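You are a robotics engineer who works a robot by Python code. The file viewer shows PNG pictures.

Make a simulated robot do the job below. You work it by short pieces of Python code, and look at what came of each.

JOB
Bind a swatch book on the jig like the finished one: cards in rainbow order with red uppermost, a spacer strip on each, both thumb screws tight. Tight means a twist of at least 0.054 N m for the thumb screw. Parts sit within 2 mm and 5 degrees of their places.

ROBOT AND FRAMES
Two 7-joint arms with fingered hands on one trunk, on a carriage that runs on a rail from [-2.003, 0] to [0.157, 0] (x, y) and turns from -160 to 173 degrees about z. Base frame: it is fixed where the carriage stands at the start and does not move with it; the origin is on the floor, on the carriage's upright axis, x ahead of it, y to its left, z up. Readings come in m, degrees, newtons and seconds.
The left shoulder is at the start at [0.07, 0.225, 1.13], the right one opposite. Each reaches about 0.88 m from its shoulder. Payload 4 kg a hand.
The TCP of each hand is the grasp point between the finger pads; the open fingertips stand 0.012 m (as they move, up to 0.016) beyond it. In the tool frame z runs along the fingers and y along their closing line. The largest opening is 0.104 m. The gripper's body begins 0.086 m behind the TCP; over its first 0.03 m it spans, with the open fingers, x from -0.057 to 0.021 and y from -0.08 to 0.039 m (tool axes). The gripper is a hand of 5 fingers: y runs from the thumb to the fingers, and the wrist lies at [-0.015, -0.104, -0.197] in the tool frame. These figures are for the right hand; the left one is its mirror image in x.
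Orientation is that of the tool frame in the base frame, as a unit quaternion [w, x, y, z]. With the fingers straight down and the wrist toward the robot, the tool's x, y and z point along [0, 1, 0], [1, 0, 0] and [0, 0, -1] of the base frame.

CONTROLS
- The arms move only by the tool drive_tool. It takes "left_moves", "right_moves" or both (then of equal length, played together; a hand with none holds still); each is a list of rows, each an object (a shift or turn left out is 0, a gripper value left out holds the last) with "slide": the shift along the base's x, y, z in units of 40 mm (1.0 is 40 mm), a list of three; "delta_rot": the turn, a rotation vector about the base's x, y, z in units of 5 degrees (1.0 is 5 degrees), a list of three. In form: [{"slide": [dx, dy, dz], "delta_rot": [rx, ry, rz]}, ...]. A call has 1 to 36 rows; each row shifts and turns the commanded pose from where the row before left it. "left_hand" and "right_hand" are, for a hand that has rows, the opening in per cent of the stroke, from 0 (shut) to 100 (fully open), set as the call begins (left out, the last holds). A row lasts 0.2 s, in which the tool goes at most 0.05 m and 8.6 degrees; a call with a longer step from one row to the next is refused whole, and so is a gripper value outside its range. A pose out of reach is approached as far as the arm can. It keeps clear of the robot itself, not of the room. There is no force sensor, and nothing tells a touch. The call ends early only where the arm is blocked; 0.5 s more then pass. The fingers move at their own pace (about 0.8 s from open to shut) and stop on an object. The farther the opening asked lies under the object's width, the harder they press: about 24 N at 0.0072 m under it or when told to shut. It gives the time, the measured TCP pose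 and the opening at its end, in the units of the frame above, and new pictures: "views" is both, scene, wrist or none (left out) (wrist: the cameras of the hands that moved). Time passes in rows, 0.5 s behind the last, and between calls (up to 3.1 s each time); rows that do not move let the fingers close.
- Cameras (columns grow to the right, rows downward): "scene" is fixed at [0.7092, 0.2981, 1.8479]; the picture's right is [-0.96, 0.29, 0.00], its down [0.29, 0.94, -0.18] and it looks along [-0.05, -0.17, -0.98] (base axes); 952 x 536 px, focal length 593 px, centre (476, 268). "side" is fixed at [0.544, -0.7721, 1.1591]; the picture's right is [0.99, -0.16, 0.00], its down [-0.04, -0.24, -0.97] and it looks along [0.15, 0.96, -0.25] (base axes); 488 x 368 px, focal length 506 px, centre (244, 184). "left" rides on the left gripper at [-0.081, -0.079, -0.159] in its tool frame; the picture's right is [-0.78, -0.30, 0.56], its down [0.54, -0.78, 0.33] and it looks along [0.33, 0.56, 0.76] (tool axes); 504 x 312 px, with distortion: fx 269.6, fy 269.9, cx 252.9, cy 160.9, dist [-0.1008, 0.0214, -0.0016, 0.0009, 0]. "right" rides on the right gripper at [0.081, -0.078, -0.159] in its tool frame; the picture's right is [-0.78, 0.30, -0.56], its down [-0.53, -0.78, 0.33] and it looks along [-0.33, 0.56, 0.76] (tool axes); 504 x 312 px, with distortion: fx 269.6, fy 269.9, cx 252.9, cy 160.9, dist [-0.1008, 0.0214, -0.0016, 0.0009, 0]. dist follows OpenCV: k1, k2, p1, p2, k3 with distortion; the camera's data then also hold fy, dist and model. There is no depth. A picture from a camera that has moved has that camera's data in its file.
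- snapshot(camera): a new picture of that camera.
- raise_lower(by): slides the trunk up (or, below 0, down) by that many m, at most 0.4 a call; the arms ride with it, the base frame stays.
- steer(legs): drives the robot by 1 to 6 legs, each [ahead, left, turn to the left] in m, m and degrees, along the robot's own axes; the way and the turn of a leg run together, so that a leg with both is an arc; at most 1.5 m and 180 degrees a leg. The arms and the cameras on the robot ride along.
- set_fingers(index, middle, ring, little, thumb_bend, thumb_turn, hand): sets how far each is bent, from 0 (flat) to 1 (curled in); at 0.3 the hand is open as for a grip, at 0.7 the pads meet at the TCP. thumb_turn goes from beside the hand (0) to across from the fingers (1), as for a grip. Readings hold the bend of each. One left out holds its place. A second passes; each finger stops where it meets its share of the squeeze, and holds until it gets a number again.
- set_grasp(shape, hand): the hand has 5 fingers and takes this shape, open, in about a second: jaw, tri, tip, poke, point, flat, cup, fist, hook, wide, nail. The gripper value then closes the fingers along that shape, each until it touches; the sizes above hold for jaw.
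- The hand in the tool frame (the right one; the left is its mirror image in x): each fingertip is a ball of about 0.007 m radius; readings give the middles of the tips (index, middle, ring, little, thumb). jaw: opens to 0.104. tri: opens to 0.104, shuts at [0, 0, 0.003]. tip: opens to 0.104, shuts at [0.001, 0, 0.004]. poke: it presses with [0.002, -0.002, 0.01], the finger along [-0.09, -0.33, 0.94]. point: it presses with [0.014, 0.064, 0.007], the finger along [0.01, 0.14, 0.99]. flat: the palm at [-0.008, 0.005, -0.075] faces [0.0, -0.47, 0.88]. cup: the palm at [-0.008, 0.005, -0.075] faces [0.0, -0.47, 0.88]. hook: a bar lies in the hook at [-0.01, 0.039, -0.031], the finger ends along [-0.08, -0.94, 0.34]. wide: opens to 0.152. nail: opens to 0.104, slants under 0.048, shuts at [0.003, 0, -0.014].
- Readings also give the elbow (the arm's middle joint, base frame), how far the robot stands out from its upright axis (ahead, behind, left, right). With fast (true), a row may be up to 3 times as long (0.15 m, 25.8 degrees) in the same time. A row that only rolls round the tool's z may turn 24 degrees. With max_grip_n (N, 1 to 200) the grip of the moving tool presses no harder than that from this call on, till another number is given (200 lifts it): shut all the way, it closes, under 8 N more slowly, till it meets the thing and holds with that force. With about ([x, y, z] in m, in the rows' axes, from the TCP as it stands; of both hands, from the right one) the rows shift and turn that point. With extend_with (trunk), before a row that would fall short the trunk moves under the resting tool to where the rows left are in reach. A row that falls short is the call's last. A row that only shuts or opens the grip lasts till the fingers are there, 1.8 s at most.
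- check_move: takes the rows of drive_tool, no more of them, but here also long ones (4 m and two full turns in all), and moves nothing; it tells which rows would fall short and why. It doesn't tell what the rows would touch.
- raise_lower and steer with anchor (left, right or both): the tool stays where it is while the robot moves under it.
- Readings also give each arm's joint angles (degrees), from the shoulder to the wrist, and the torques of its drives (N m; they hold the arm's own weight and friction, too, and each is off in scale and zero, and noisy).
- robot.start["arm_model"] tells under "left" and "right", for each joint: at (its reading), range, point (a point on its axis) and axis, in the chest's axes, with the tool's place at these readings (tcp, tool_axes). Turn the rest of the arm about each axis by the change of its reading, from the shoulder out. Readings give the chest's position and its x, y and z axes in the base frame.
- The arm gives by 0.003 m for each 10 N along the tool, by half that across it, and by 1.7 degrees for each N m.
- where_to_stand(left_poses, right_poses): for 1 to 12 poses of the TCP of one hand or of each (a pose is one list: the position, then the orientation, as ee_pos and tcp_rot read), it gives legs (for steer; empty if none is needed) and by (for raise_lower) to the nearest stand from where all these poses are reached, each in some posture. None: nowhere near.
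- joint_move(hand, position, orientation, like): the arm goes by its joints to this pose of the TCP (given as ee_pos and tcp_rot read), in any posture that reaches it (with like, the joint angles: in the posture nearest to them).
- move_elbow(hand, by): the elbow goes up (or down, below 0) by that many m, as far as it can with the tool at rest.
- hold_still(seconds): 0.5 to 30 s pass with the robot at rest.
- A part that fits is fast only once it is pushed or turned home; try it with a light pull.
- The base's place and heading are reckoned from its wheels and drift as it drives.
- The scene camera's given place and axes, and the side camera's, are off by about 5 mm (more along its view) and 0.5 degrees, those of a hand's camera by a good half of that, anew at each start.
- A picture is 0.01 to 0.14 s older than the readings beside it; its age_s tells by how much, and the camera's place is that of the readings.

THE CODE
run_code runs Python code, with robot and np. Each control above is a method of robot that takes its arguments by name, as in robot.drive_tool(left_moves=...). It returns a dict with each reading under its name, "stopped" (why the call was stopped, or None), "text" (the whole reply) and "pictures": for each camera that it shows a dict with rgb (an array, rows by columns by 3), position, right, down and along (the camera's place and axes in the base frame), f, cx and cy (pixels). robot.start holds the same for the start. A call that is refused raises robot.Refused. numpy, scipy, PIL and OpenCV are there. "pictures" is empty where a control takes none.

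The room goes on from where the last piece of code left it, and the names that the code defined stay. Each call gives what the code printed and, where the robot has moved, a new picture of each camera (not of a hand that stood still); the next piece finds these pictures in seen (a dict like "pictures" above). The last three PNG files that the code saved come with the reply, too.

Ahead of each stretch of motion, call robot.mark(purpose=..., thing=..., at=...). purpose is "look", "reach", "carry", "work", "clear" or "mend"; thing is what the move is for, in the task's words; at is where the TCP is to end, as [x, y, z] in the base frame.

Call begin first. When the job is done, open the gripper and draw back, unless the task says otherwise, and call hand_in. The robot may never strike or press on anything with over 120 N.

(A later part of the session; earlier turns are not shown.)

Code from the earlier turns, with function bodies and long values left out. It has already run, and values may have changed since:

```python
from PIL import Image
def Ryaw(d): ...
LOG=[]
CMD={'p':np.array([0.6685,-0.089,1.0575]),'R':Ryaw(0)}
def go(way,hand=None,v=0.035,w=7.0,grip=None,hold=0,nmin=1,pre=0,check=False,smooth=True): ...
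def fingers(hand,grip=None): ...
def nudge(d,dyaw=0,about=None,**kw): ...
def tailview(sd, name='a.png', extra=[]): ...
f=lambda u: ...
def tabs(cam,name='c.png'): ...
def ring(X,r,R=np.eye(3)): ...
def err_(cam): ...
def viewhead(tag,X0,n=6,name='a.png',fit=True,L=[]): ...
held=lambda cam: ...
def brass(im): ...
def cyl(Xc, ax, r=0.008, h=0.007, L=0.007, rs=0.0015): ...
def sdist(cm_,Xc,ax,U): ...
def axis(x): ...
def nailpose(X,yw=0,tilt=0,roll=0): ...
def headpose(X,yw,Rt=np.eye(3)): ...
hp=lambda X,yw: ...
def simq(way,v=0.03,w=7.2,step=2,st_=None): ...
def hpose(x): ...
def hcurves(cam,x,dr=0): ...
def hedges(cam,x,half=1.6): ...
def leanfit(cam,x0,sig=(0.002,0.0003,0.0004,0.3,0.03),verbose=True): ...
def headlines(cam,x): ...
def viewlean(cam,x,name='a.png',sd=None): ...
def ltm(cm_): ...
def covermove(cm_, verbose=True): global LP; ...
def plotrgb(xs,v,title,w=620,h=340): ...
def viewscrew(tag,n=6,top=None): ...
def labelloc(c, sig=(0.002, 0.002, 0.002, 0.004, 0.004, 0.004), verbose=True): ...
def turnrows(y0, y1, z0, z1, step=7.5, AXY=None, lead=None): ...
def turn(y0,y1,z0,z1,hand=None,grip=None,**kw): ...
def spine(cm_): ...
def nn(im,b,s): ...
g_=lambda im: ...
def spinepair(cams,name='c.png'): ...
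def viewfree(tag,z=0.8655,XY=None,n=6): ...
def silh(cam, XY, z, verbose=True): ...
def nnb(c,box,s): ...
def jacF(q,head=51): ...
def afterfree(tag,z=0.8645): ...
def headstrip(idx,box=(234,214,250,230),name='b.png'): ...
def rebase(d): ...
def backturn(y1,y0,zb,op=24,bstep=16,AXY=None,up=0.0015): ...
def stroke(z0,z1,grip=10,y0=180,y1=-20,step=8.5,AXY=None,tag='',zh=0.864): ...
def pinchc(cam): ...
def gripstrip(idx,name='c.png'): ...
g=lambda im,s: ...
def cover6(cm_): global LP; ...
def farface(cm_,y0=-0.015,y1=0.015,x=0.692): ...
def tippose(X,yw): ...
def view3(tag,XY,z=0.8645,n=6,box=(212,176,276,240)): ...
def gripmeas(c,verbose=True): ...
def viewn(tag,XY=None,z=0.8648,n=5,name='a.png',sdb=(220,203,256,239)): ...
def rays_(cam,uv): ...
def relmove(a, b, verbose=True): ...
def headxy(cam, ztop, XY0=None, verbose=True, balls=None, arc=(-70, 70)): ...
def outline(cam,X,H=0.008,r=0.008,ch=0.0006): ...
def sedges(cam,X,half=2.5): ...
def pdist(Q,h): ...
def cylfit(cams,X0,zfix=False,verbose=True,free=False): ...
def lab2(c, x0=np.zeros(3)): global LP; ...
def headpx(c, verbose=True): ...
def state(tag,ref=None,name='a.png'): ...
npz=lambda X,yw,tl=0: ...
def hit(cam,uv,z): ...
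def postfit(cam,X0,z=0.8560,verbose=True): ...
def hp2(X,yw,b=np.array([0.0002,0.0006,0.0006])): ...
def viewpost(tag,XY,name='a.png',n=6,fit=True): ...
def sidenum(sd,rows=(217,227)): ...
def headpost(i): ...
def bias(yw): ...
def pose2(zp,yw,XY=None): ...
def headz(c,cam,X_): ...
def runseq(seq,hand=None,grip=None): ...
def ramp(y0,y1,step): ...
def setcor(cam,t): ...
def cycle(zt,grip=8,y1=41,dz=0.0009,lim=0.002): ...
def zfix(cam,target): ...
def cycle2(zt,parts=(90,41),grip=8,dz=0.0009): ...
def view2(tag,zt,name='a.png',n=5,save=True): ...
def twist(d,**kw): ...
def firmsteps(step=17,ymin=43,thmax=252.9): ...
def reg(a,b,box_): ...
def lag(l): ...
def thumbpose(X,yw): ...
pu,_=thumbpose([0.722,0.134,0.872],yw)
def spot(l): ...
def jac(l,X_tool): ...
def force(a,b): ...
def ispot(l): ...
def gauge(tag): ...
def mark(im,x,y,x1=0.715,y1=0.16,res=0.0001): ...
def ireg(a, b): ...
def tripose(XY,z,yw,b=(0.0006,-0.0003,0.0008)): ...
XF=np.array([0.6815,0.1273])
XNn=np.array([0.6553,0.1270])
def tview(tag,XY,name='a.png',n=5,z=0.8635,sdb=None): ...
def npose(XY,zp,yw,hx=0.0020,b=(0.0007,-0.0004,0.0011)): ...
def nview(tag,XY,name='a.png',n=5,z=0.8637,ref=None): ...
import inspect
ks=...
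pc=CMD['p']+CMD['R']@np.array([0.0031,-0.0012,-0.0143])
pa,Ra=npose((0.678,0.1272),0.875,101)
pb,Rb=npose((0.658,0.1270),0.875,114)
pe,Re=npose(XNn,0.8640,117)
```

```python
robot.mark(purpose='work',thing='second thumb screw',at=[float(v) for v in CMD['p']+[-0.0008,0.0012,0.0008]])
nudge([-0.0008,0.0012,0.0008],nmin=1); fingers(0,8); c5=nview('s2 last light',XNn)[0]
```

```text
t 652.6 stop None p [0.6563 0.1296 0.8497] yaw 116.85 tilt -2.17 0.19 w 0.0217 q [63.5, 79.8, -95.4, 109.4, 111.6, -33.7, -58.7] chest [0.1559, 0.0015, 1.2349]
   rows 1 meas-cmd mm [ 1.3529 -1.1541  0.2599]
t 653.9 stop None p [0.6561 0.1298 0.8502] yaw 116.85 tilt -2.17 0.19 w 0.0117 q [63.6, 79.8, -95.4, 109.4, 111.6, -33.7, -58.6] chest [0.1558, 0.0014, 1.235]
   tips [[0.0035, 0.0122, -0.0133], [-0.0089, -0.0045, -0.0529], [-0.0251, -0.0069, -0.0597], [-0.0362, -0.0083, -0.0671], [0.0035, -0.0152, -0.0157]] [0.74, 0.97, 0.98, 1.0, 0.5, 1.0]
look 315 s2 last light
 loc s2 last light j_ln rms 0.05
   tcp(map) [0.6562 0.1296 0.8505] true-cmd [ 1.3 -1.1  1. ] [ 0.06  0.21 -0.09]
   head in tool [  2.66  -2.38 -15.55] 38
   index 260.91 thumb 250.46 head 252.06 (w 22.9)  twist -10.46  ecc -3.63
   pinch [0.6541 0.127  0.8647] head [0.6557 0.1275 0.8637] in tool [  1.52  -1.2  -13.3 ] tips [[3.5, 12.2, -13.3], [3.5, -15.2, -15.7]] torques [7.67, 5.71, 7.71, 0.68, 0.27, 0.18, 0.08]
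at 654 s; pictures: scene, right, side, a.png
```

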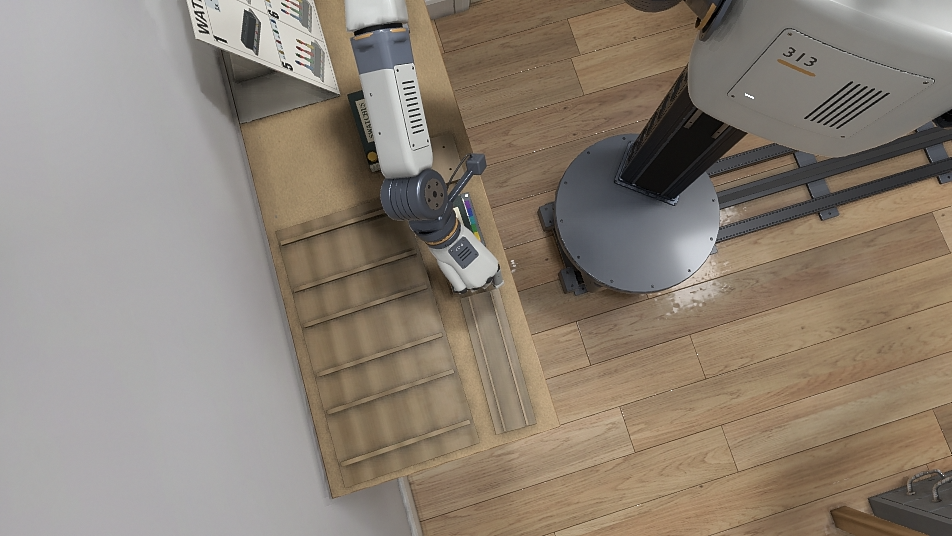

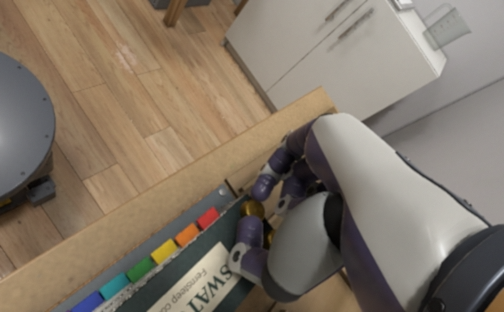

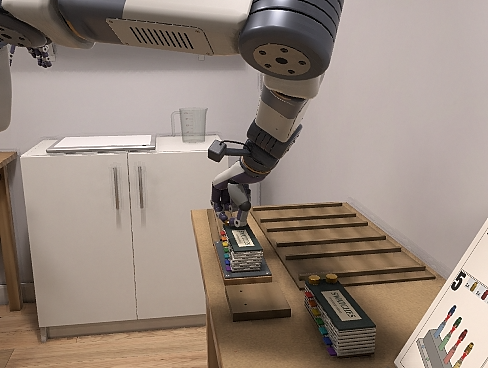

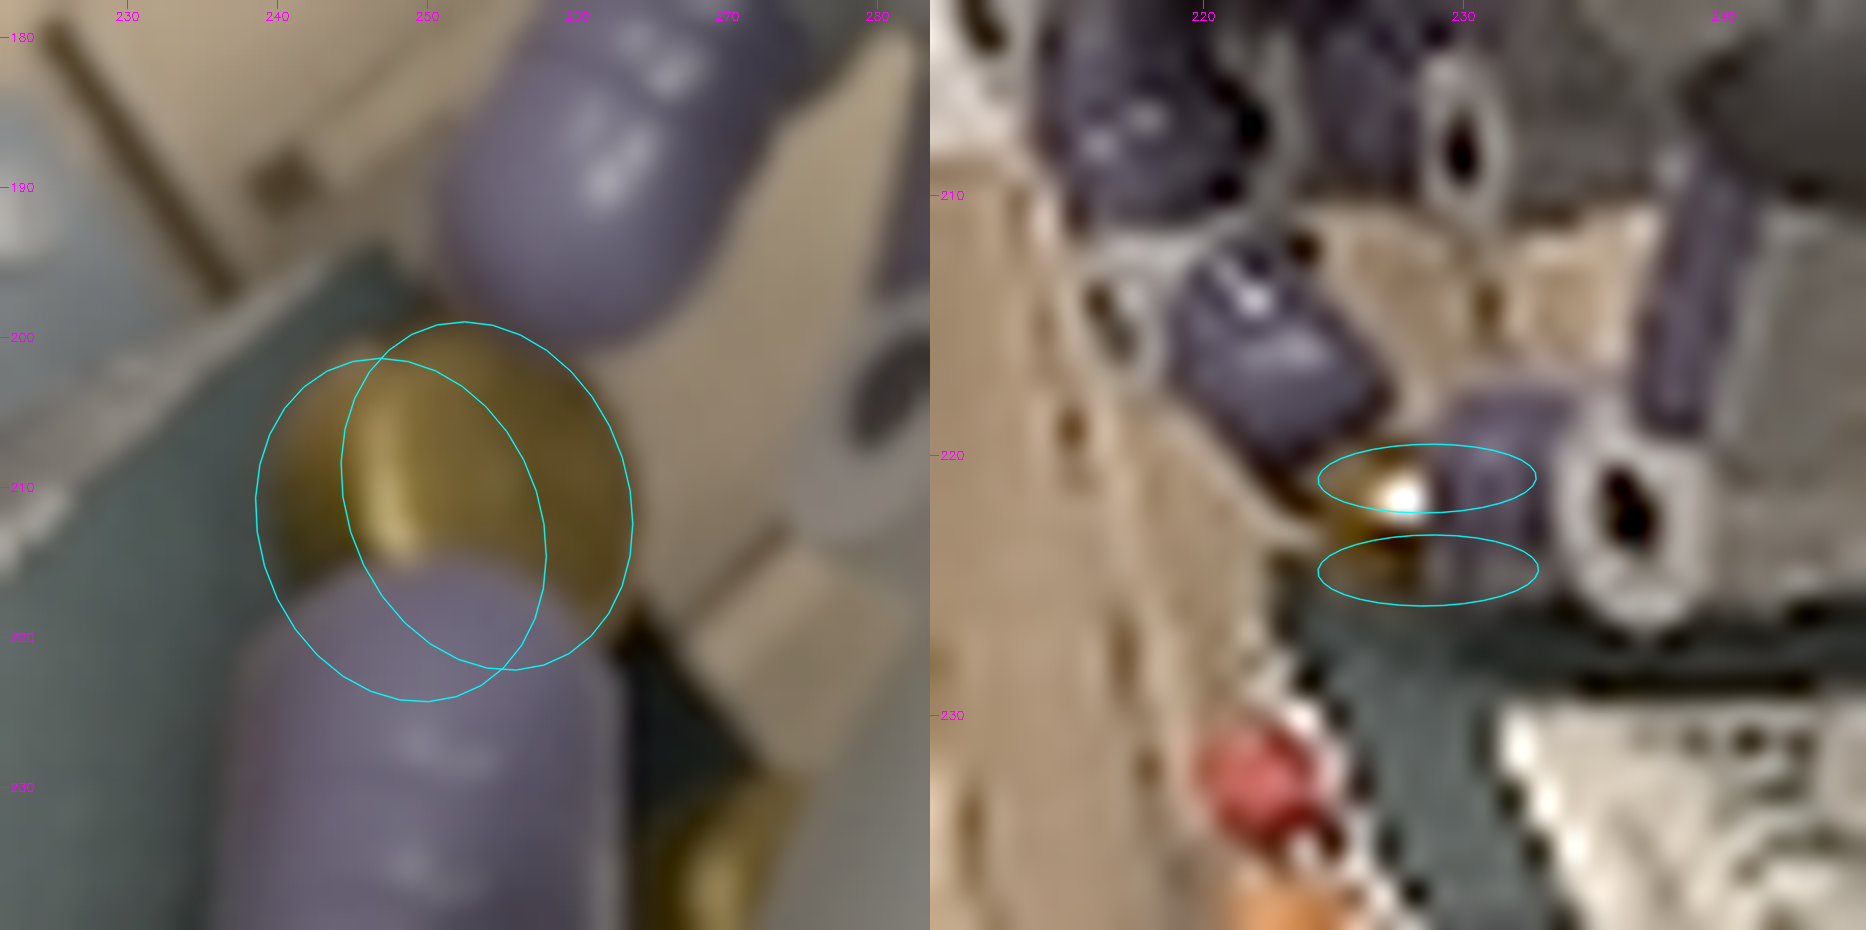

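```python
nudge([0,0,-0.0028],nmin=2); c6=nview('s2 last pressed',XNn)[0]
```

```text
t 654.8 stop None p [0.6561 0.1301 0.8494] yaw 116.85 tilt -2.17 0.19 w 0.0116 q [63.4, 79.7, -95.4, 109.3, 111.6, -33.5, -58.7] chest [0.1556, 0.0013, 1.235]
   rows 2 meas-cmd mm [ 1.1529 -0.6541  2.7599]
look 316 s2 last pressed
 loc s2 last pressed  rms 0.00
   tcp(map) [0.6557 0.1303 0.8489] true-cmd [ 0.7 -0.4  2.3] [ 0.11  0.21 -0.08]
   head in tool [  2.59  -1.75 -15.53] 35
   index 260.80 thumb 250.64 head 252.58 (w 23.6)  twist -10.16  ecc -3.14
   pinch [0.6536 0.1277 0.8632] head [0.6546 0.1276 0.8637] in tool [  2.22  -1.39 -14.84] tips [[3.5, 12.2, -13.3], [3.5, -14.2, -14.6]] torques [6.43, 5.3, 5.84, 0.84, -0.05, 0.02, 0.05]
at 655 s; pictures: scene, side, a.png
```

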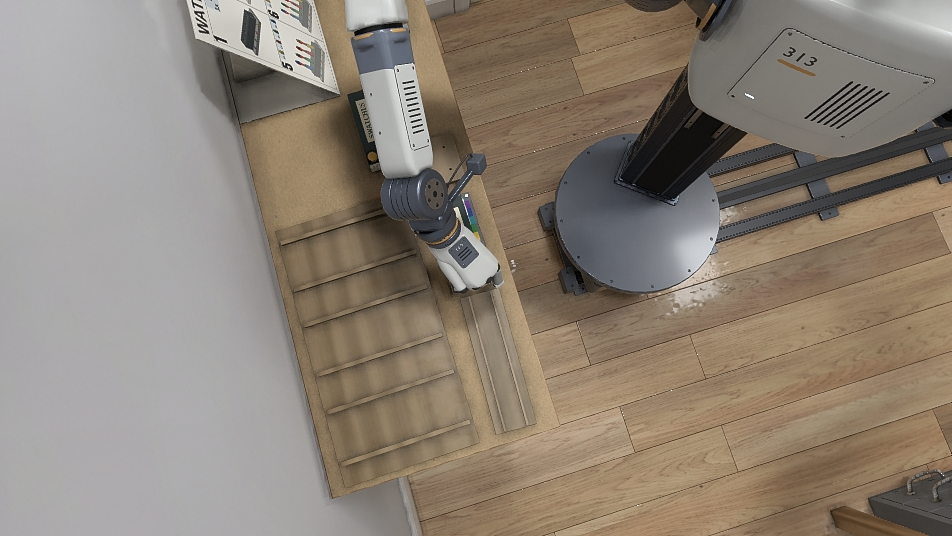

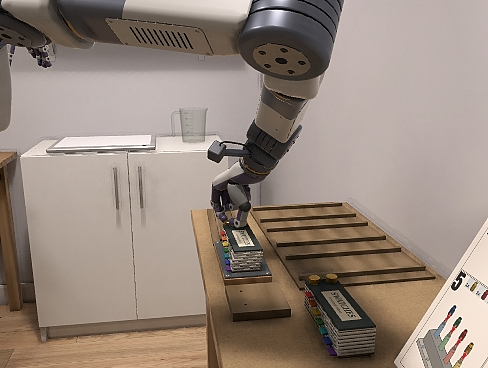

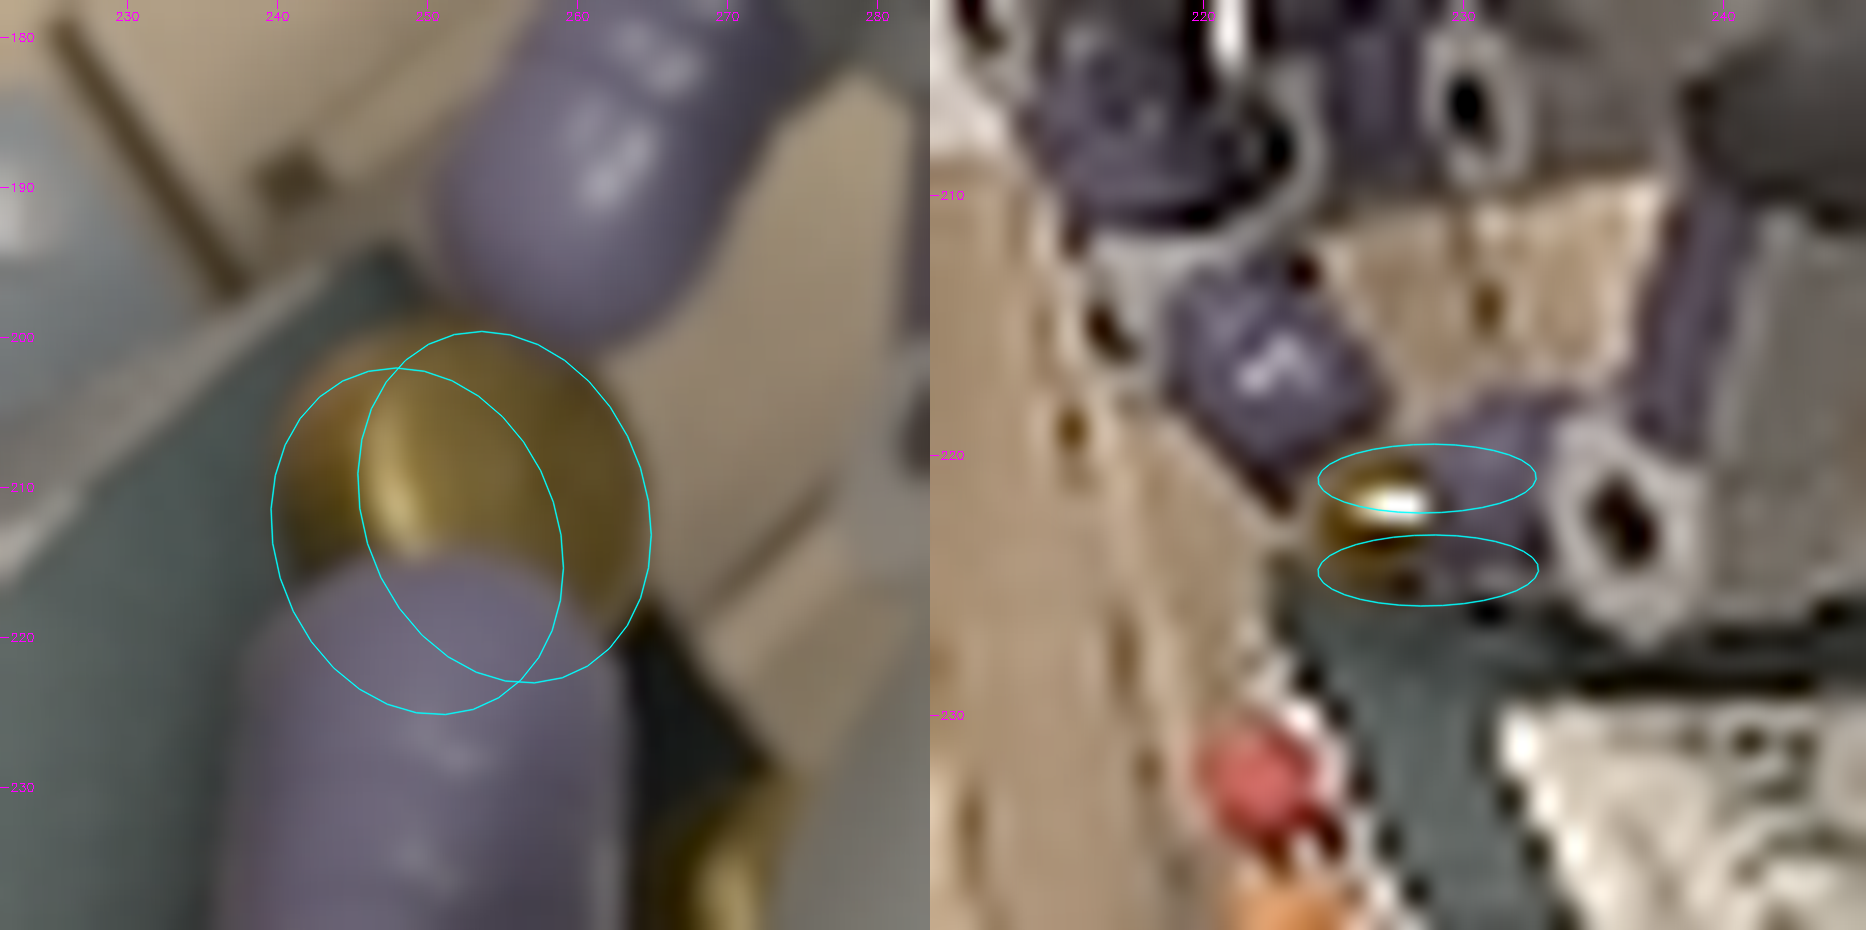

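```python
ims=[]
for i in [265,266,270,310,312,316]:
    a=LOG[i]['rgb'].astype(float)[184:234,228:278]; a=(np.clip(a/255,0,1)**0.65*255).astype(np.uint8)
    a=np.array(Image.fromarray(a).resize((600,600),Image.BICUBIC)).copy()
    for x in range(230,278,10): a[:,int((x-228+0.5)*12)]=[0,255,255]
    for y in range(190,234,10): a[int((y-184+0.5)*12),:]=[0,255,255]
    ims.append(a); print(i,LOG[i].get('tag')); headpx(LOG[i])
Image.fromarray(np.vstack([np.hstack(ims[:3]),np.hstack(ims[3:])])).save('a.png')
```

```text
265 s16 light
   head in tool [  2.29  -0.53 -15.49] 35
266 s16 firm
   head in tool [  1.97   0.2  -15.46] 35
270 s16 firm 88
   head in tool [  2.21  -0.37 -15.48] 35
310 firm
   head in tool [  3.2   -1.65 -15.53] 35
312 tw22
   head in tool [  2.14  -1.22 -15.51] 37
316 s2 last pressed
   head in tool [  2.59  -1.75 -15.53] 35
at 655 s; pictures: a.png
```

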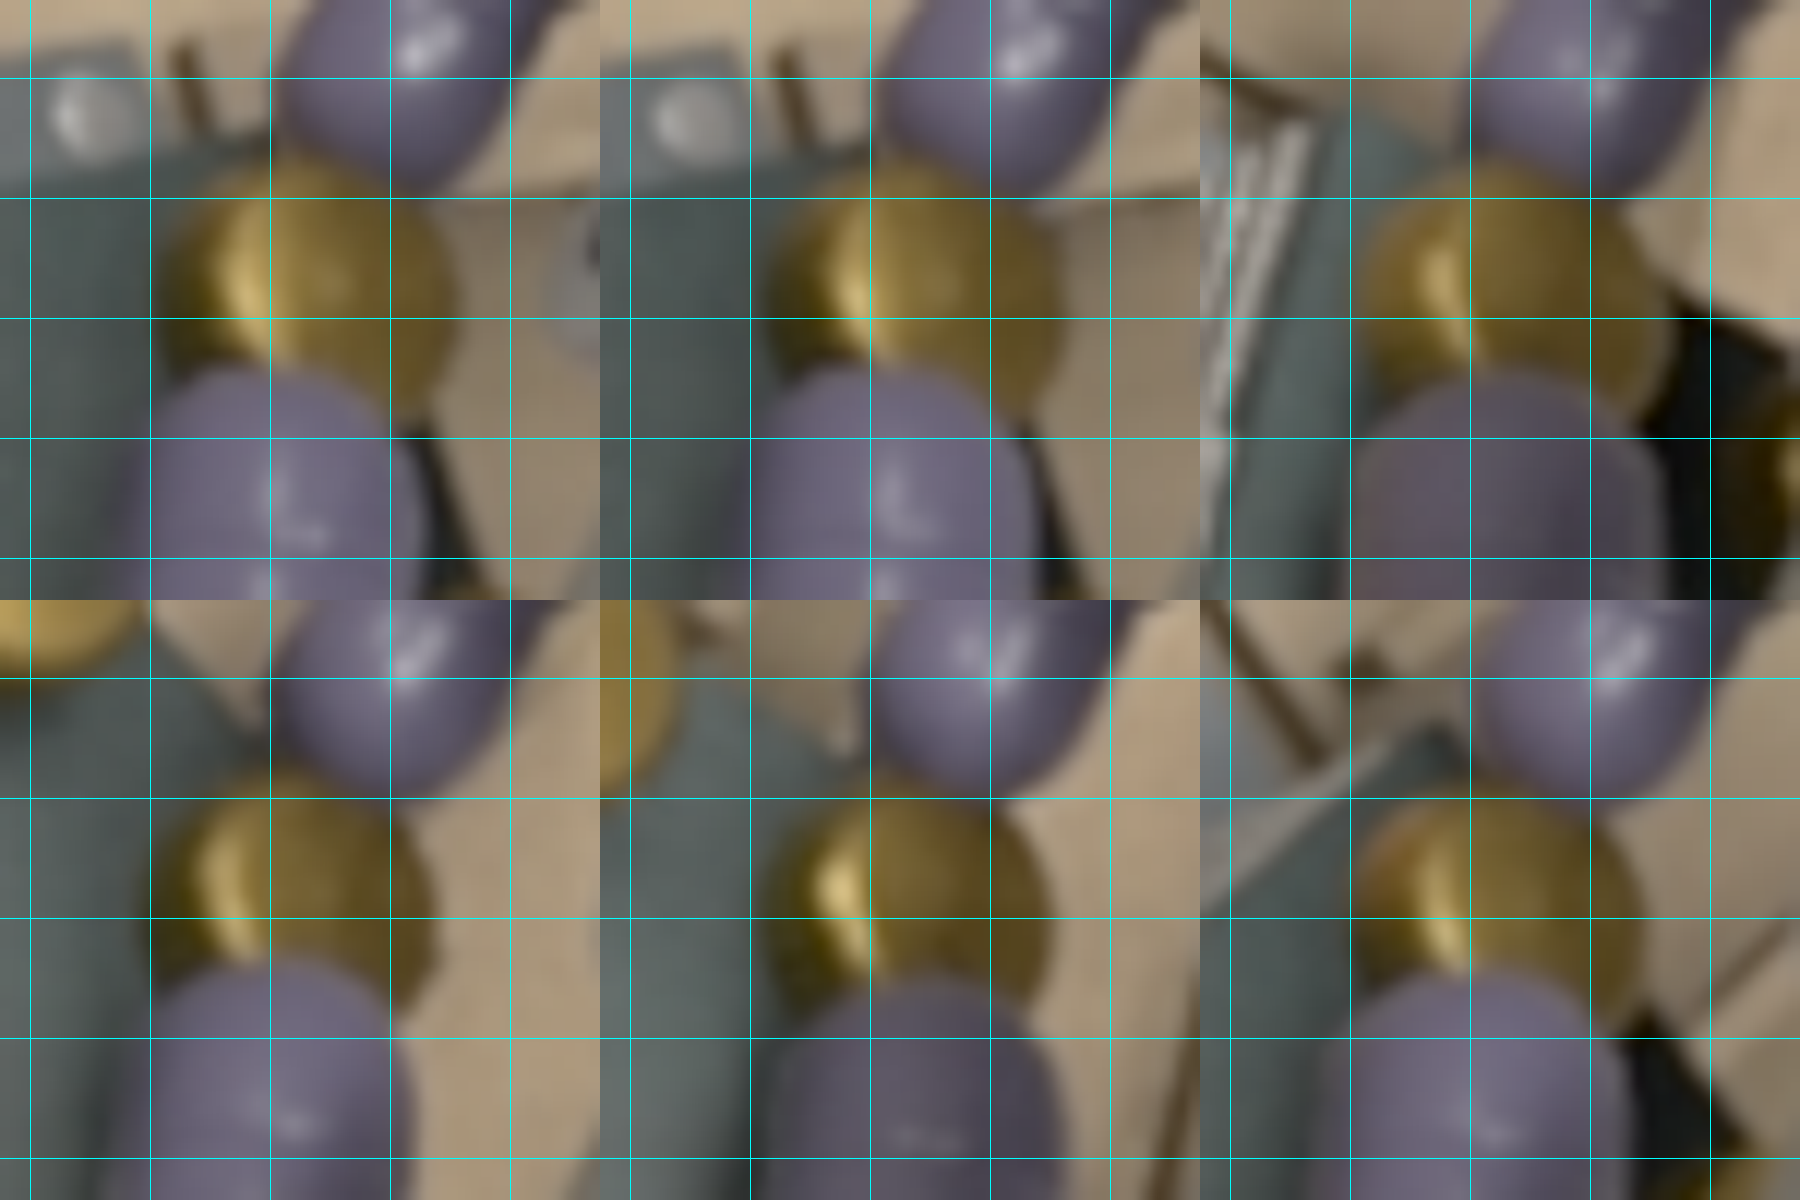

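```python
nudge([0,0,-0.0012],nmin=1); fingers(0,20); REF2=nview('s2 last firm',XNn)[0]
```

```text
t 655.5 stop None p [0.6558 0.1294 0.8493] yaw 116.85 tilt -2.28 0.16 w 0.0117 q [63.3, 79.7, -95.4, 109.3, 111.7, -33.4, -58.8] chest [0.1552, 0.0012, 1.235]
   rows 1 meas-cmd mm [ 0.8529 -1.3541  3.8599]
t 656.1 stop None p [0.6558 0.1295 0.8493] yaw 116.82 tilt -2.30 0.28 w 0.0111 q [63.3, 79.7, -95.3, 109.3, 111.7, -33.4, -58.8] chest [0.1561, 0.0002, 1.2342]
   tips [[0.0047, 0.012, -0.0141], [-0.0086, -0.0025, -0.0576], [-0.0246, -0.0039, -0.0648], [-0.0376, -0.0051, -0.0697], [0.0035, -0.0139, -0.0161]] [0.74, 1.0, 1.0, 1.0, 0.5, 1.0]
look 317 s2 last firm
 loc s2 last firm j_ln rms 0.04
   tcp(map) [0.6561 0.1302 0.8484] true-cmd [ 1.1 -0.5  3. ] [ 0.17  0.24 -0.1 ]
   head in tool [  2.71  -1.44 -15.52] 35
   index 260.33 thumb 250.51 head 252.53 (w 23.6)  twist -9.82  ecc -2.88
   pinch [0.654  0.1275 0.8627] head [0.6547 0.1273 0.8637] in tool [  2.62  -1.34 -15.34] tips [[4.7, 12.0, -14.1], [3.5, -13.9, -16.1]] torques [6.05, 4.76, 4.63, 0.16, -0.2, 0.01, 0.03]
at 656 s; pictures: scene, side, a.png
```

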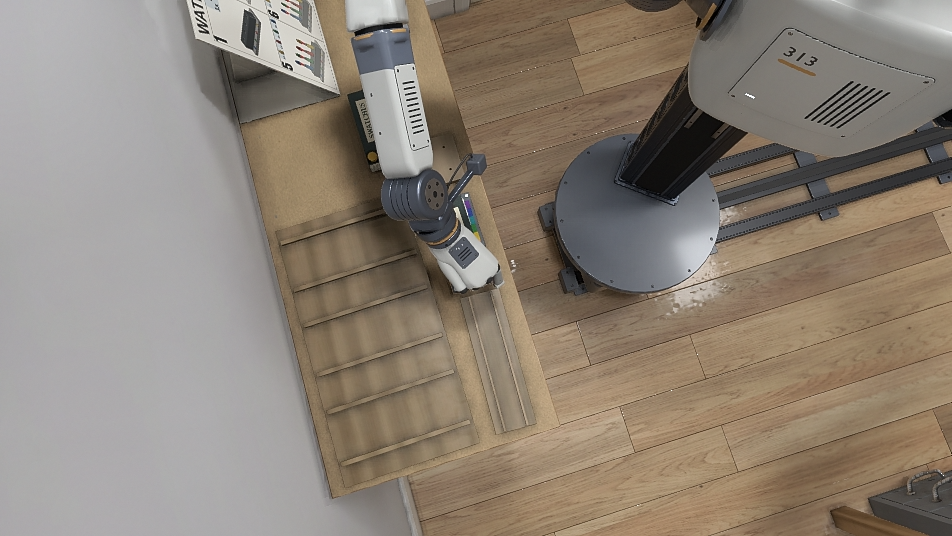

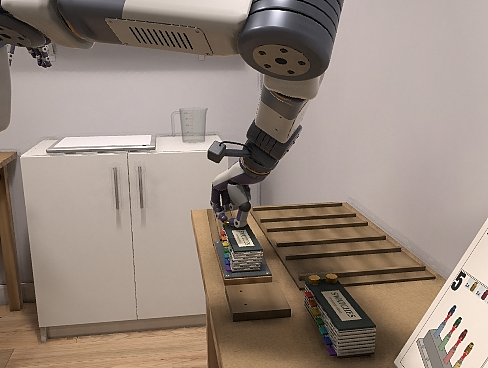

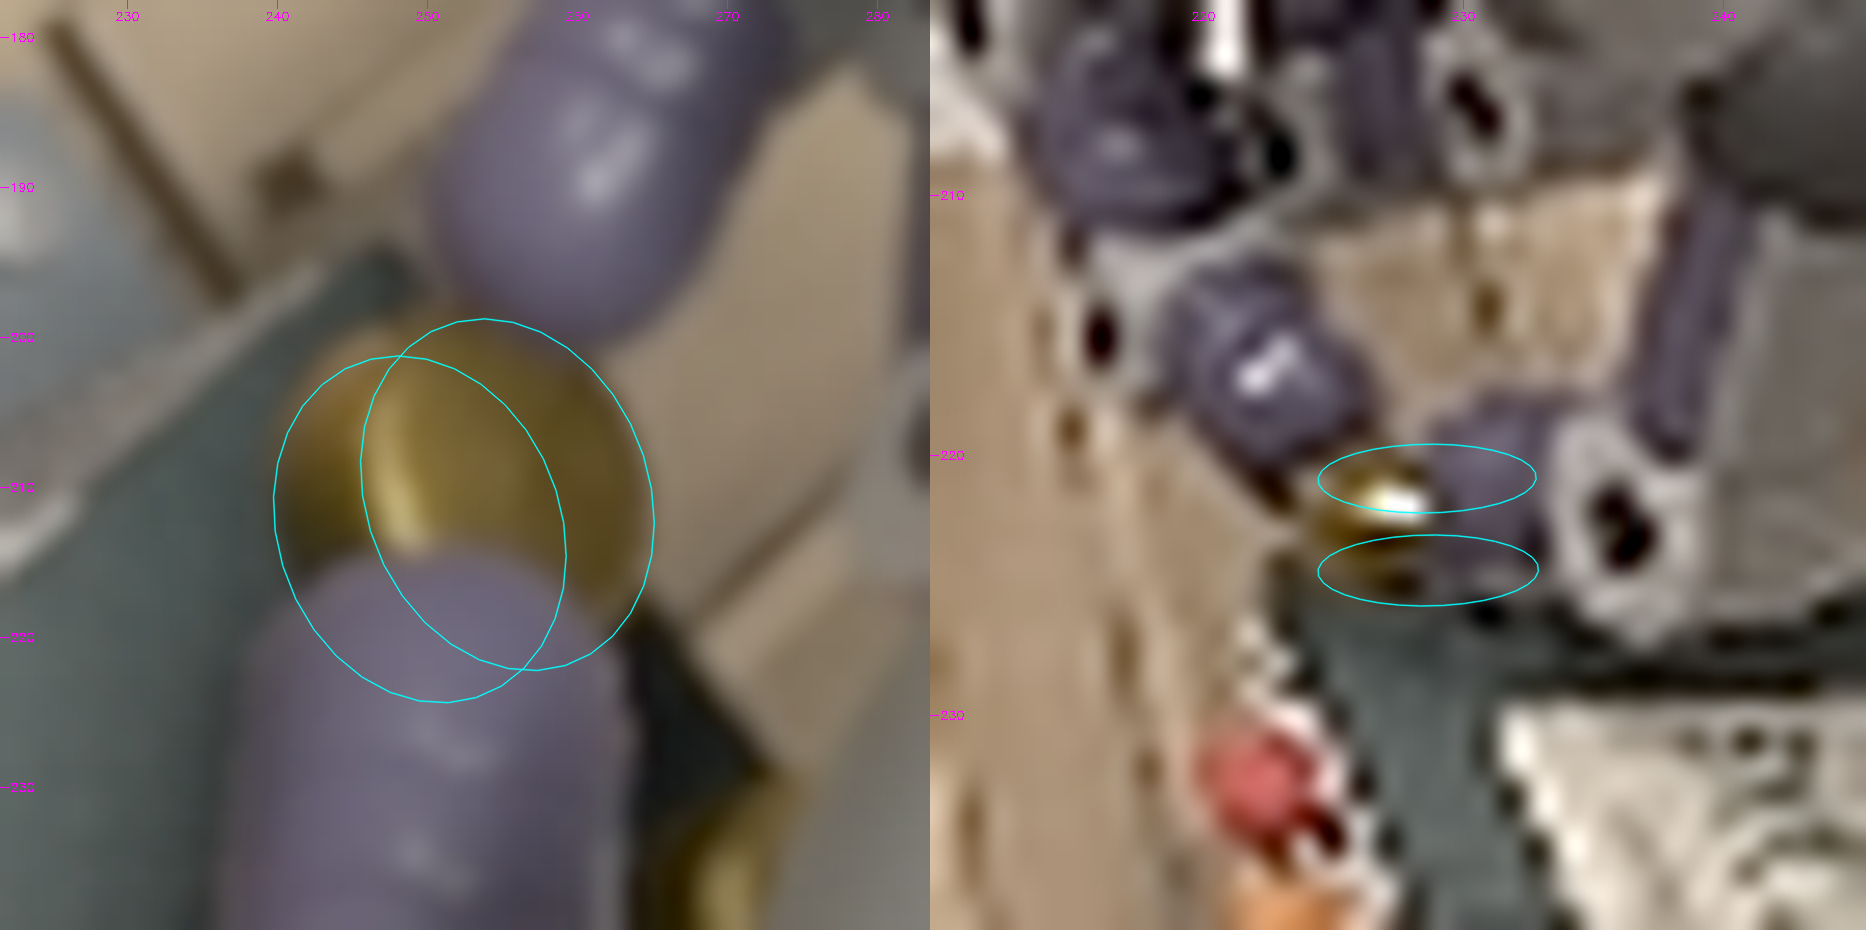

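```python
twist(-12,nmin=3); c7=nview('s2 tw12',XNn,ref=REF2)[0]
```

```text
t 657.1 stop None p [0.6555 0.1295 0.8494] yaw 104.82 tilt -2.09 0.07 w 0.0107 q [63.5, 81.8, -97.3, 113.9, 96.4, -25.7, -35.9] chest [0.1561, -0.0001, 1.2341]
   rows 3 meas-cmd mm [-0.0108 -0.7763  3.9599]
look 318 s2 tw12
 loc s2 tw12 j_ln rms 0.02
   tcp(map) [0.6558 0.1301 0.8482] true-cmd [ 0.3 -0.2  2.8] [ 0.06  0.11 -0.16]
   head in tool [  1.71  -1.69 -15.53] 35
   index 259.26 thumb 253.15 head 253.57 (w 23.8)  twist -6.11  ecc -2.63
   pinch [0.6532 0.1279 0.8625] head [0.6548 0.1274 0.8637] in tool [  1.69  -1.77 -15.56] tips [[4.7, 12.0, -14.1], [-0.1, -13.8, -15.4]] torques [5.25, 4.66, 3.94, 0.58, -0.24, 0.1, 0.09]
   index [-1.32 -0.47] out 1.06 in 0.30 mm
at 657 s; pictures: scene, right, side, a.png
```

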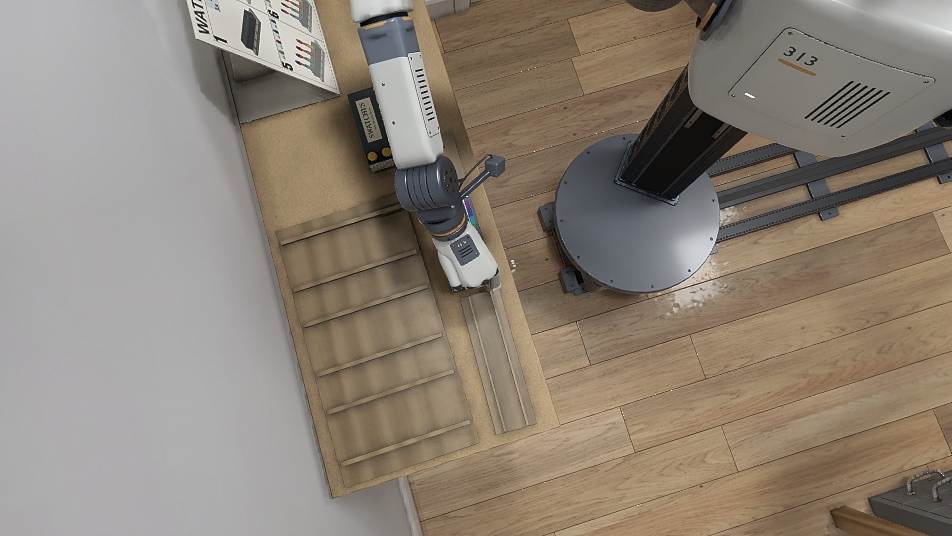

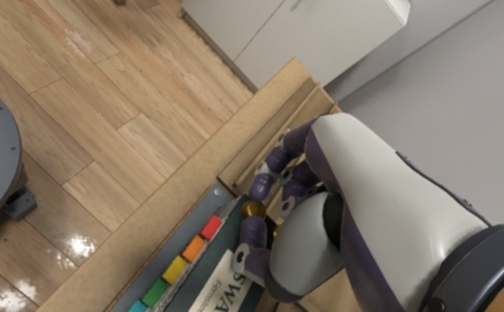

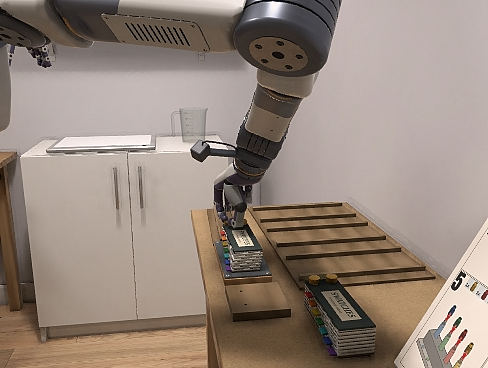

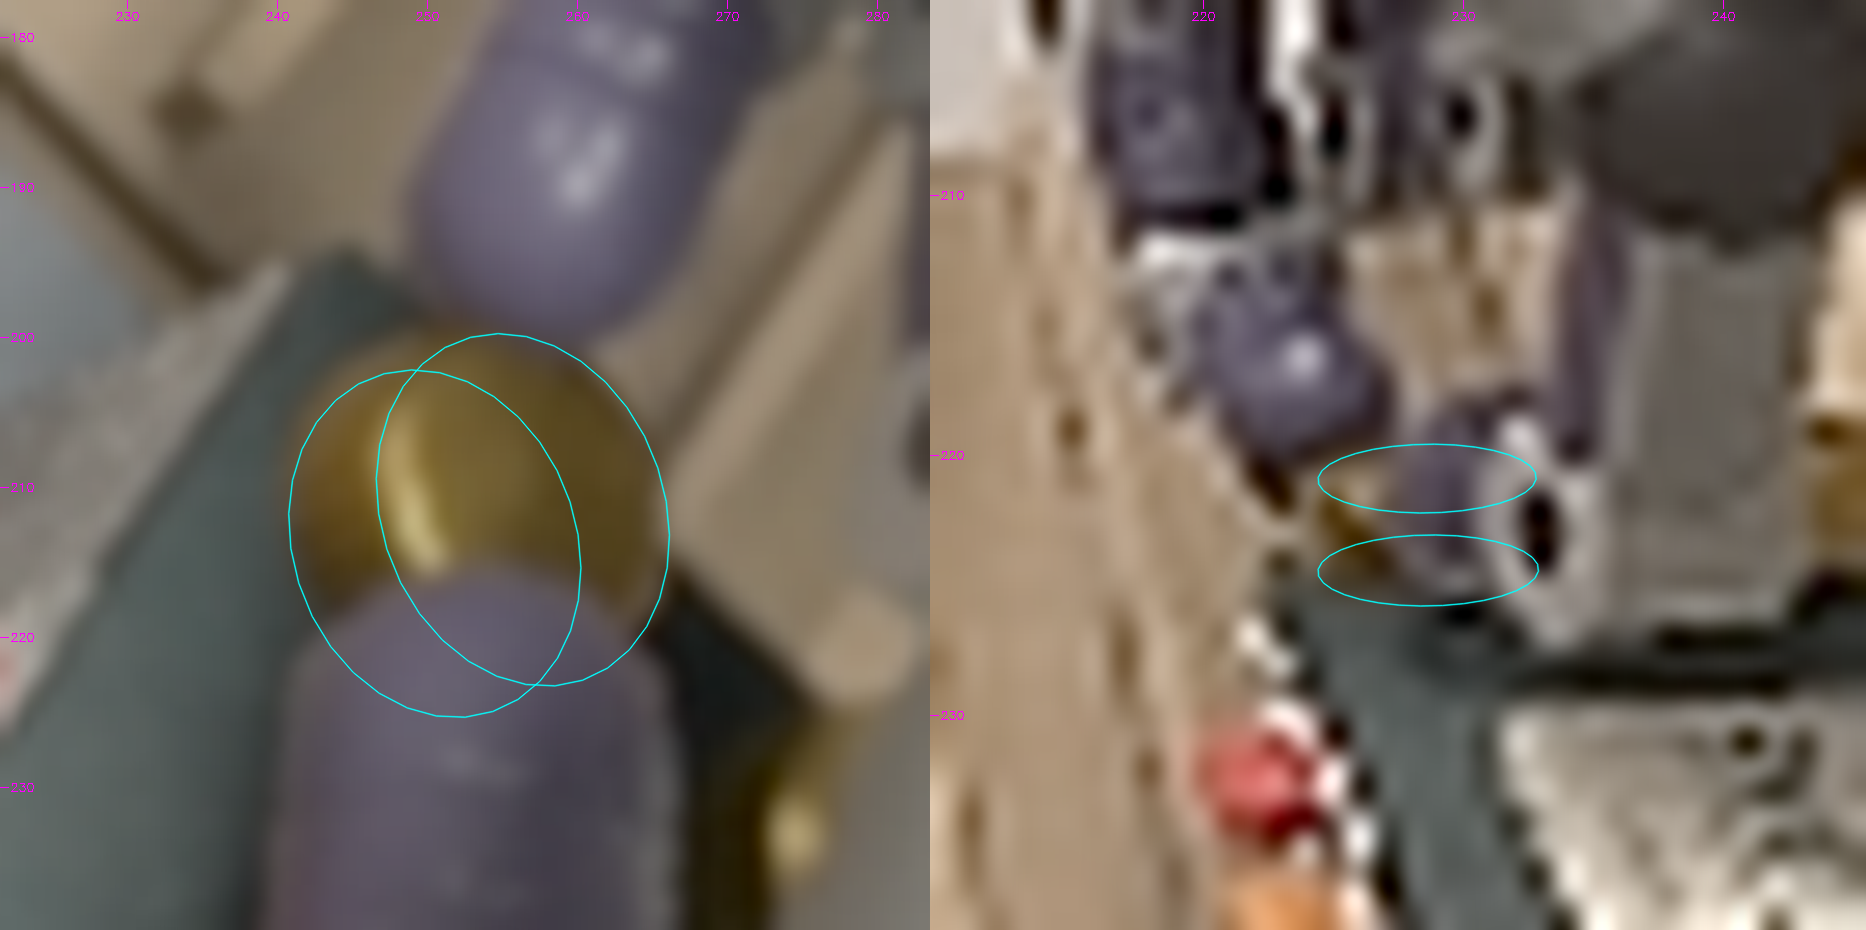

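```python
r=LOG[299]['r']; print(r['right_ee_pos'],r['right_tcp_rot'],r['right_joint angles'])
Image.fromarray(LOG[299]['rgb']).resize((1008,624),Image.BICUBIC).save('a.png')
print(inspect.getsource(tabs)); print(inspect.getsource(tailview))
pu=CMD['p']+[0,0,0.03]
go([(pu,CMD['R']),(np.array([0.715,0.075,0.95]),Ryaw(45))],check=True)
```

```text
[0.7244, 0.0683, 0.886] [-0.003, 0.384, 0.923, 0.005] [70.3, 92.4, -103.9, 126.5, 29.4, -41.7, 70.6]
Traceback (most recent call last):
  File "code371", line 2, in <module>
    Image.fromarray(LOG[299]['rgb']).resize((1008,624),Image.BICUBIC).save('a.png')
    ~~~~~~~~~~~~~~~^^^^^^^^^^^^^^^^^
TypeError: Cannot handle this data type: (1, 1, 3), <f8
at 657 s; pictures: none, as the robot has not moved
```

```python
Image.fromarray(np.clip(LOG[299]['rgb'],0,255).astype(np.uint8)).resize((1008,624),Image.BICUBIC).save('a.png')
pu=CMD['p']+[0,0,0.03]
go([(pu,CMD['R']),(np.array([0.725,0.068,0.93]),Ryaw(45))],check=True)
```

```text
every row is in reach
right fingertips at the last pose, as now bent (base frame): [[0.732, 0.078, 0.945], [0.731, 0.058, 0.989], [0.741, 0.046, 0.996], [0.749, 0.037, 1.001], [0.716, 0.057, 0.946]]
at 657 s; pictures: scene, side, a.png
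```

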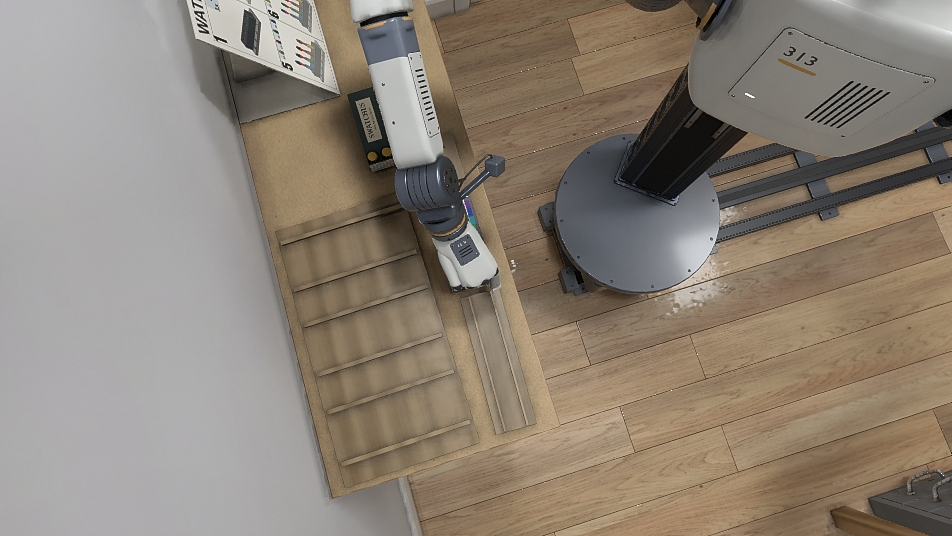

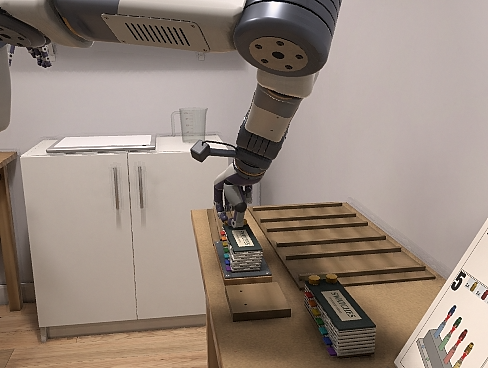

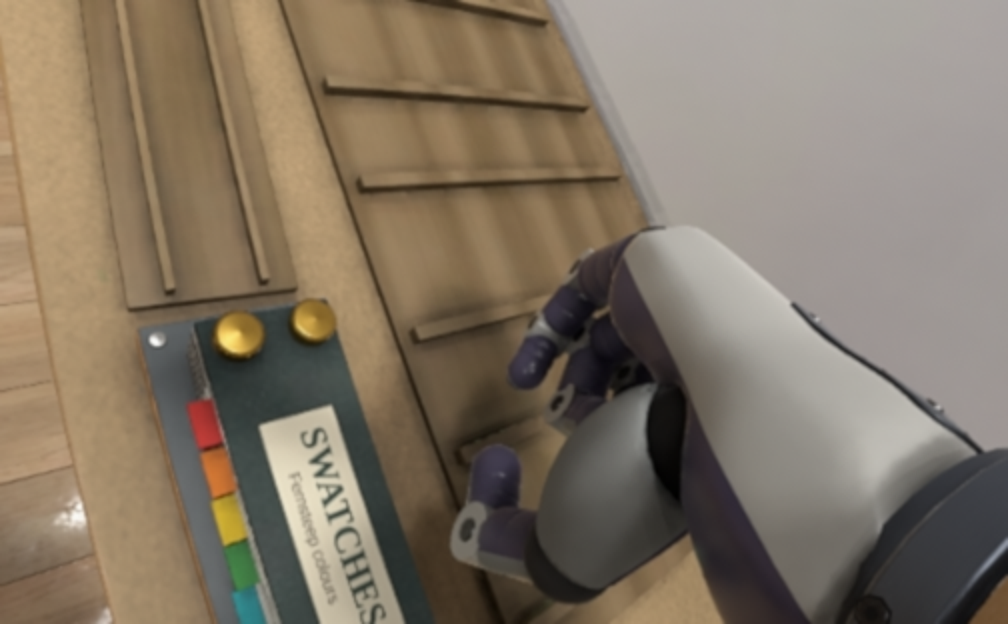

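```python
pf=np.array([0.73,0.02,0.935])
robot.mark(purpose='clear',thing='swatch book',at=[float(v) for v in pf])
pc=CMD['p']+CMD['R']@np.array([0.0031,-0.0012,-0.0143])
nudge([0,0,0.004],dyaw=4,about=(pc[0],pc[1]),hand=23,nmin=2)
c8=nview('s2 released',XNn)[0]
```

```text
t 658.0 stop None p [0.6554 0.129  0.8497] yaw 108.88 tilt -2.04 0.36 w 0.0243 q [63.2, 81.3, -96.3, 112.5, 102.9, -28.2, -44.8] chest [0.1551, -0.0, 1.234]
   rows 2 meas-cmd mm [ 0.0658 -1.4485  0.2599]
look 319 s2 released
 loc s2 released  rms 0.00
   tcp(map) [0.6561 0.13   0.85  ] true-cmd [ 0.8 -0.5  0.6] [ 0.01  0.25 -0.09]
   head in tool [  1.79  -1.73 -15.53] 52
   index 262.26 thumb 249.72 head 253.92 (w 24.2)  twist -12.54  ecc -2.06
   pinch [0.6537 0.1277 0.8643] head [0.6557 0.1285 0.8637] in tool [  0.89  -0.82 -13.69] tips [[2.9, 18.8, -13.9], [1.1, -21.1, -15.2]] torques [7.64, 4.79, 7.93, 1.15, 0.12, 0.35, 0.1]
at 658 s; pictures: scene, right, side, a.png
```

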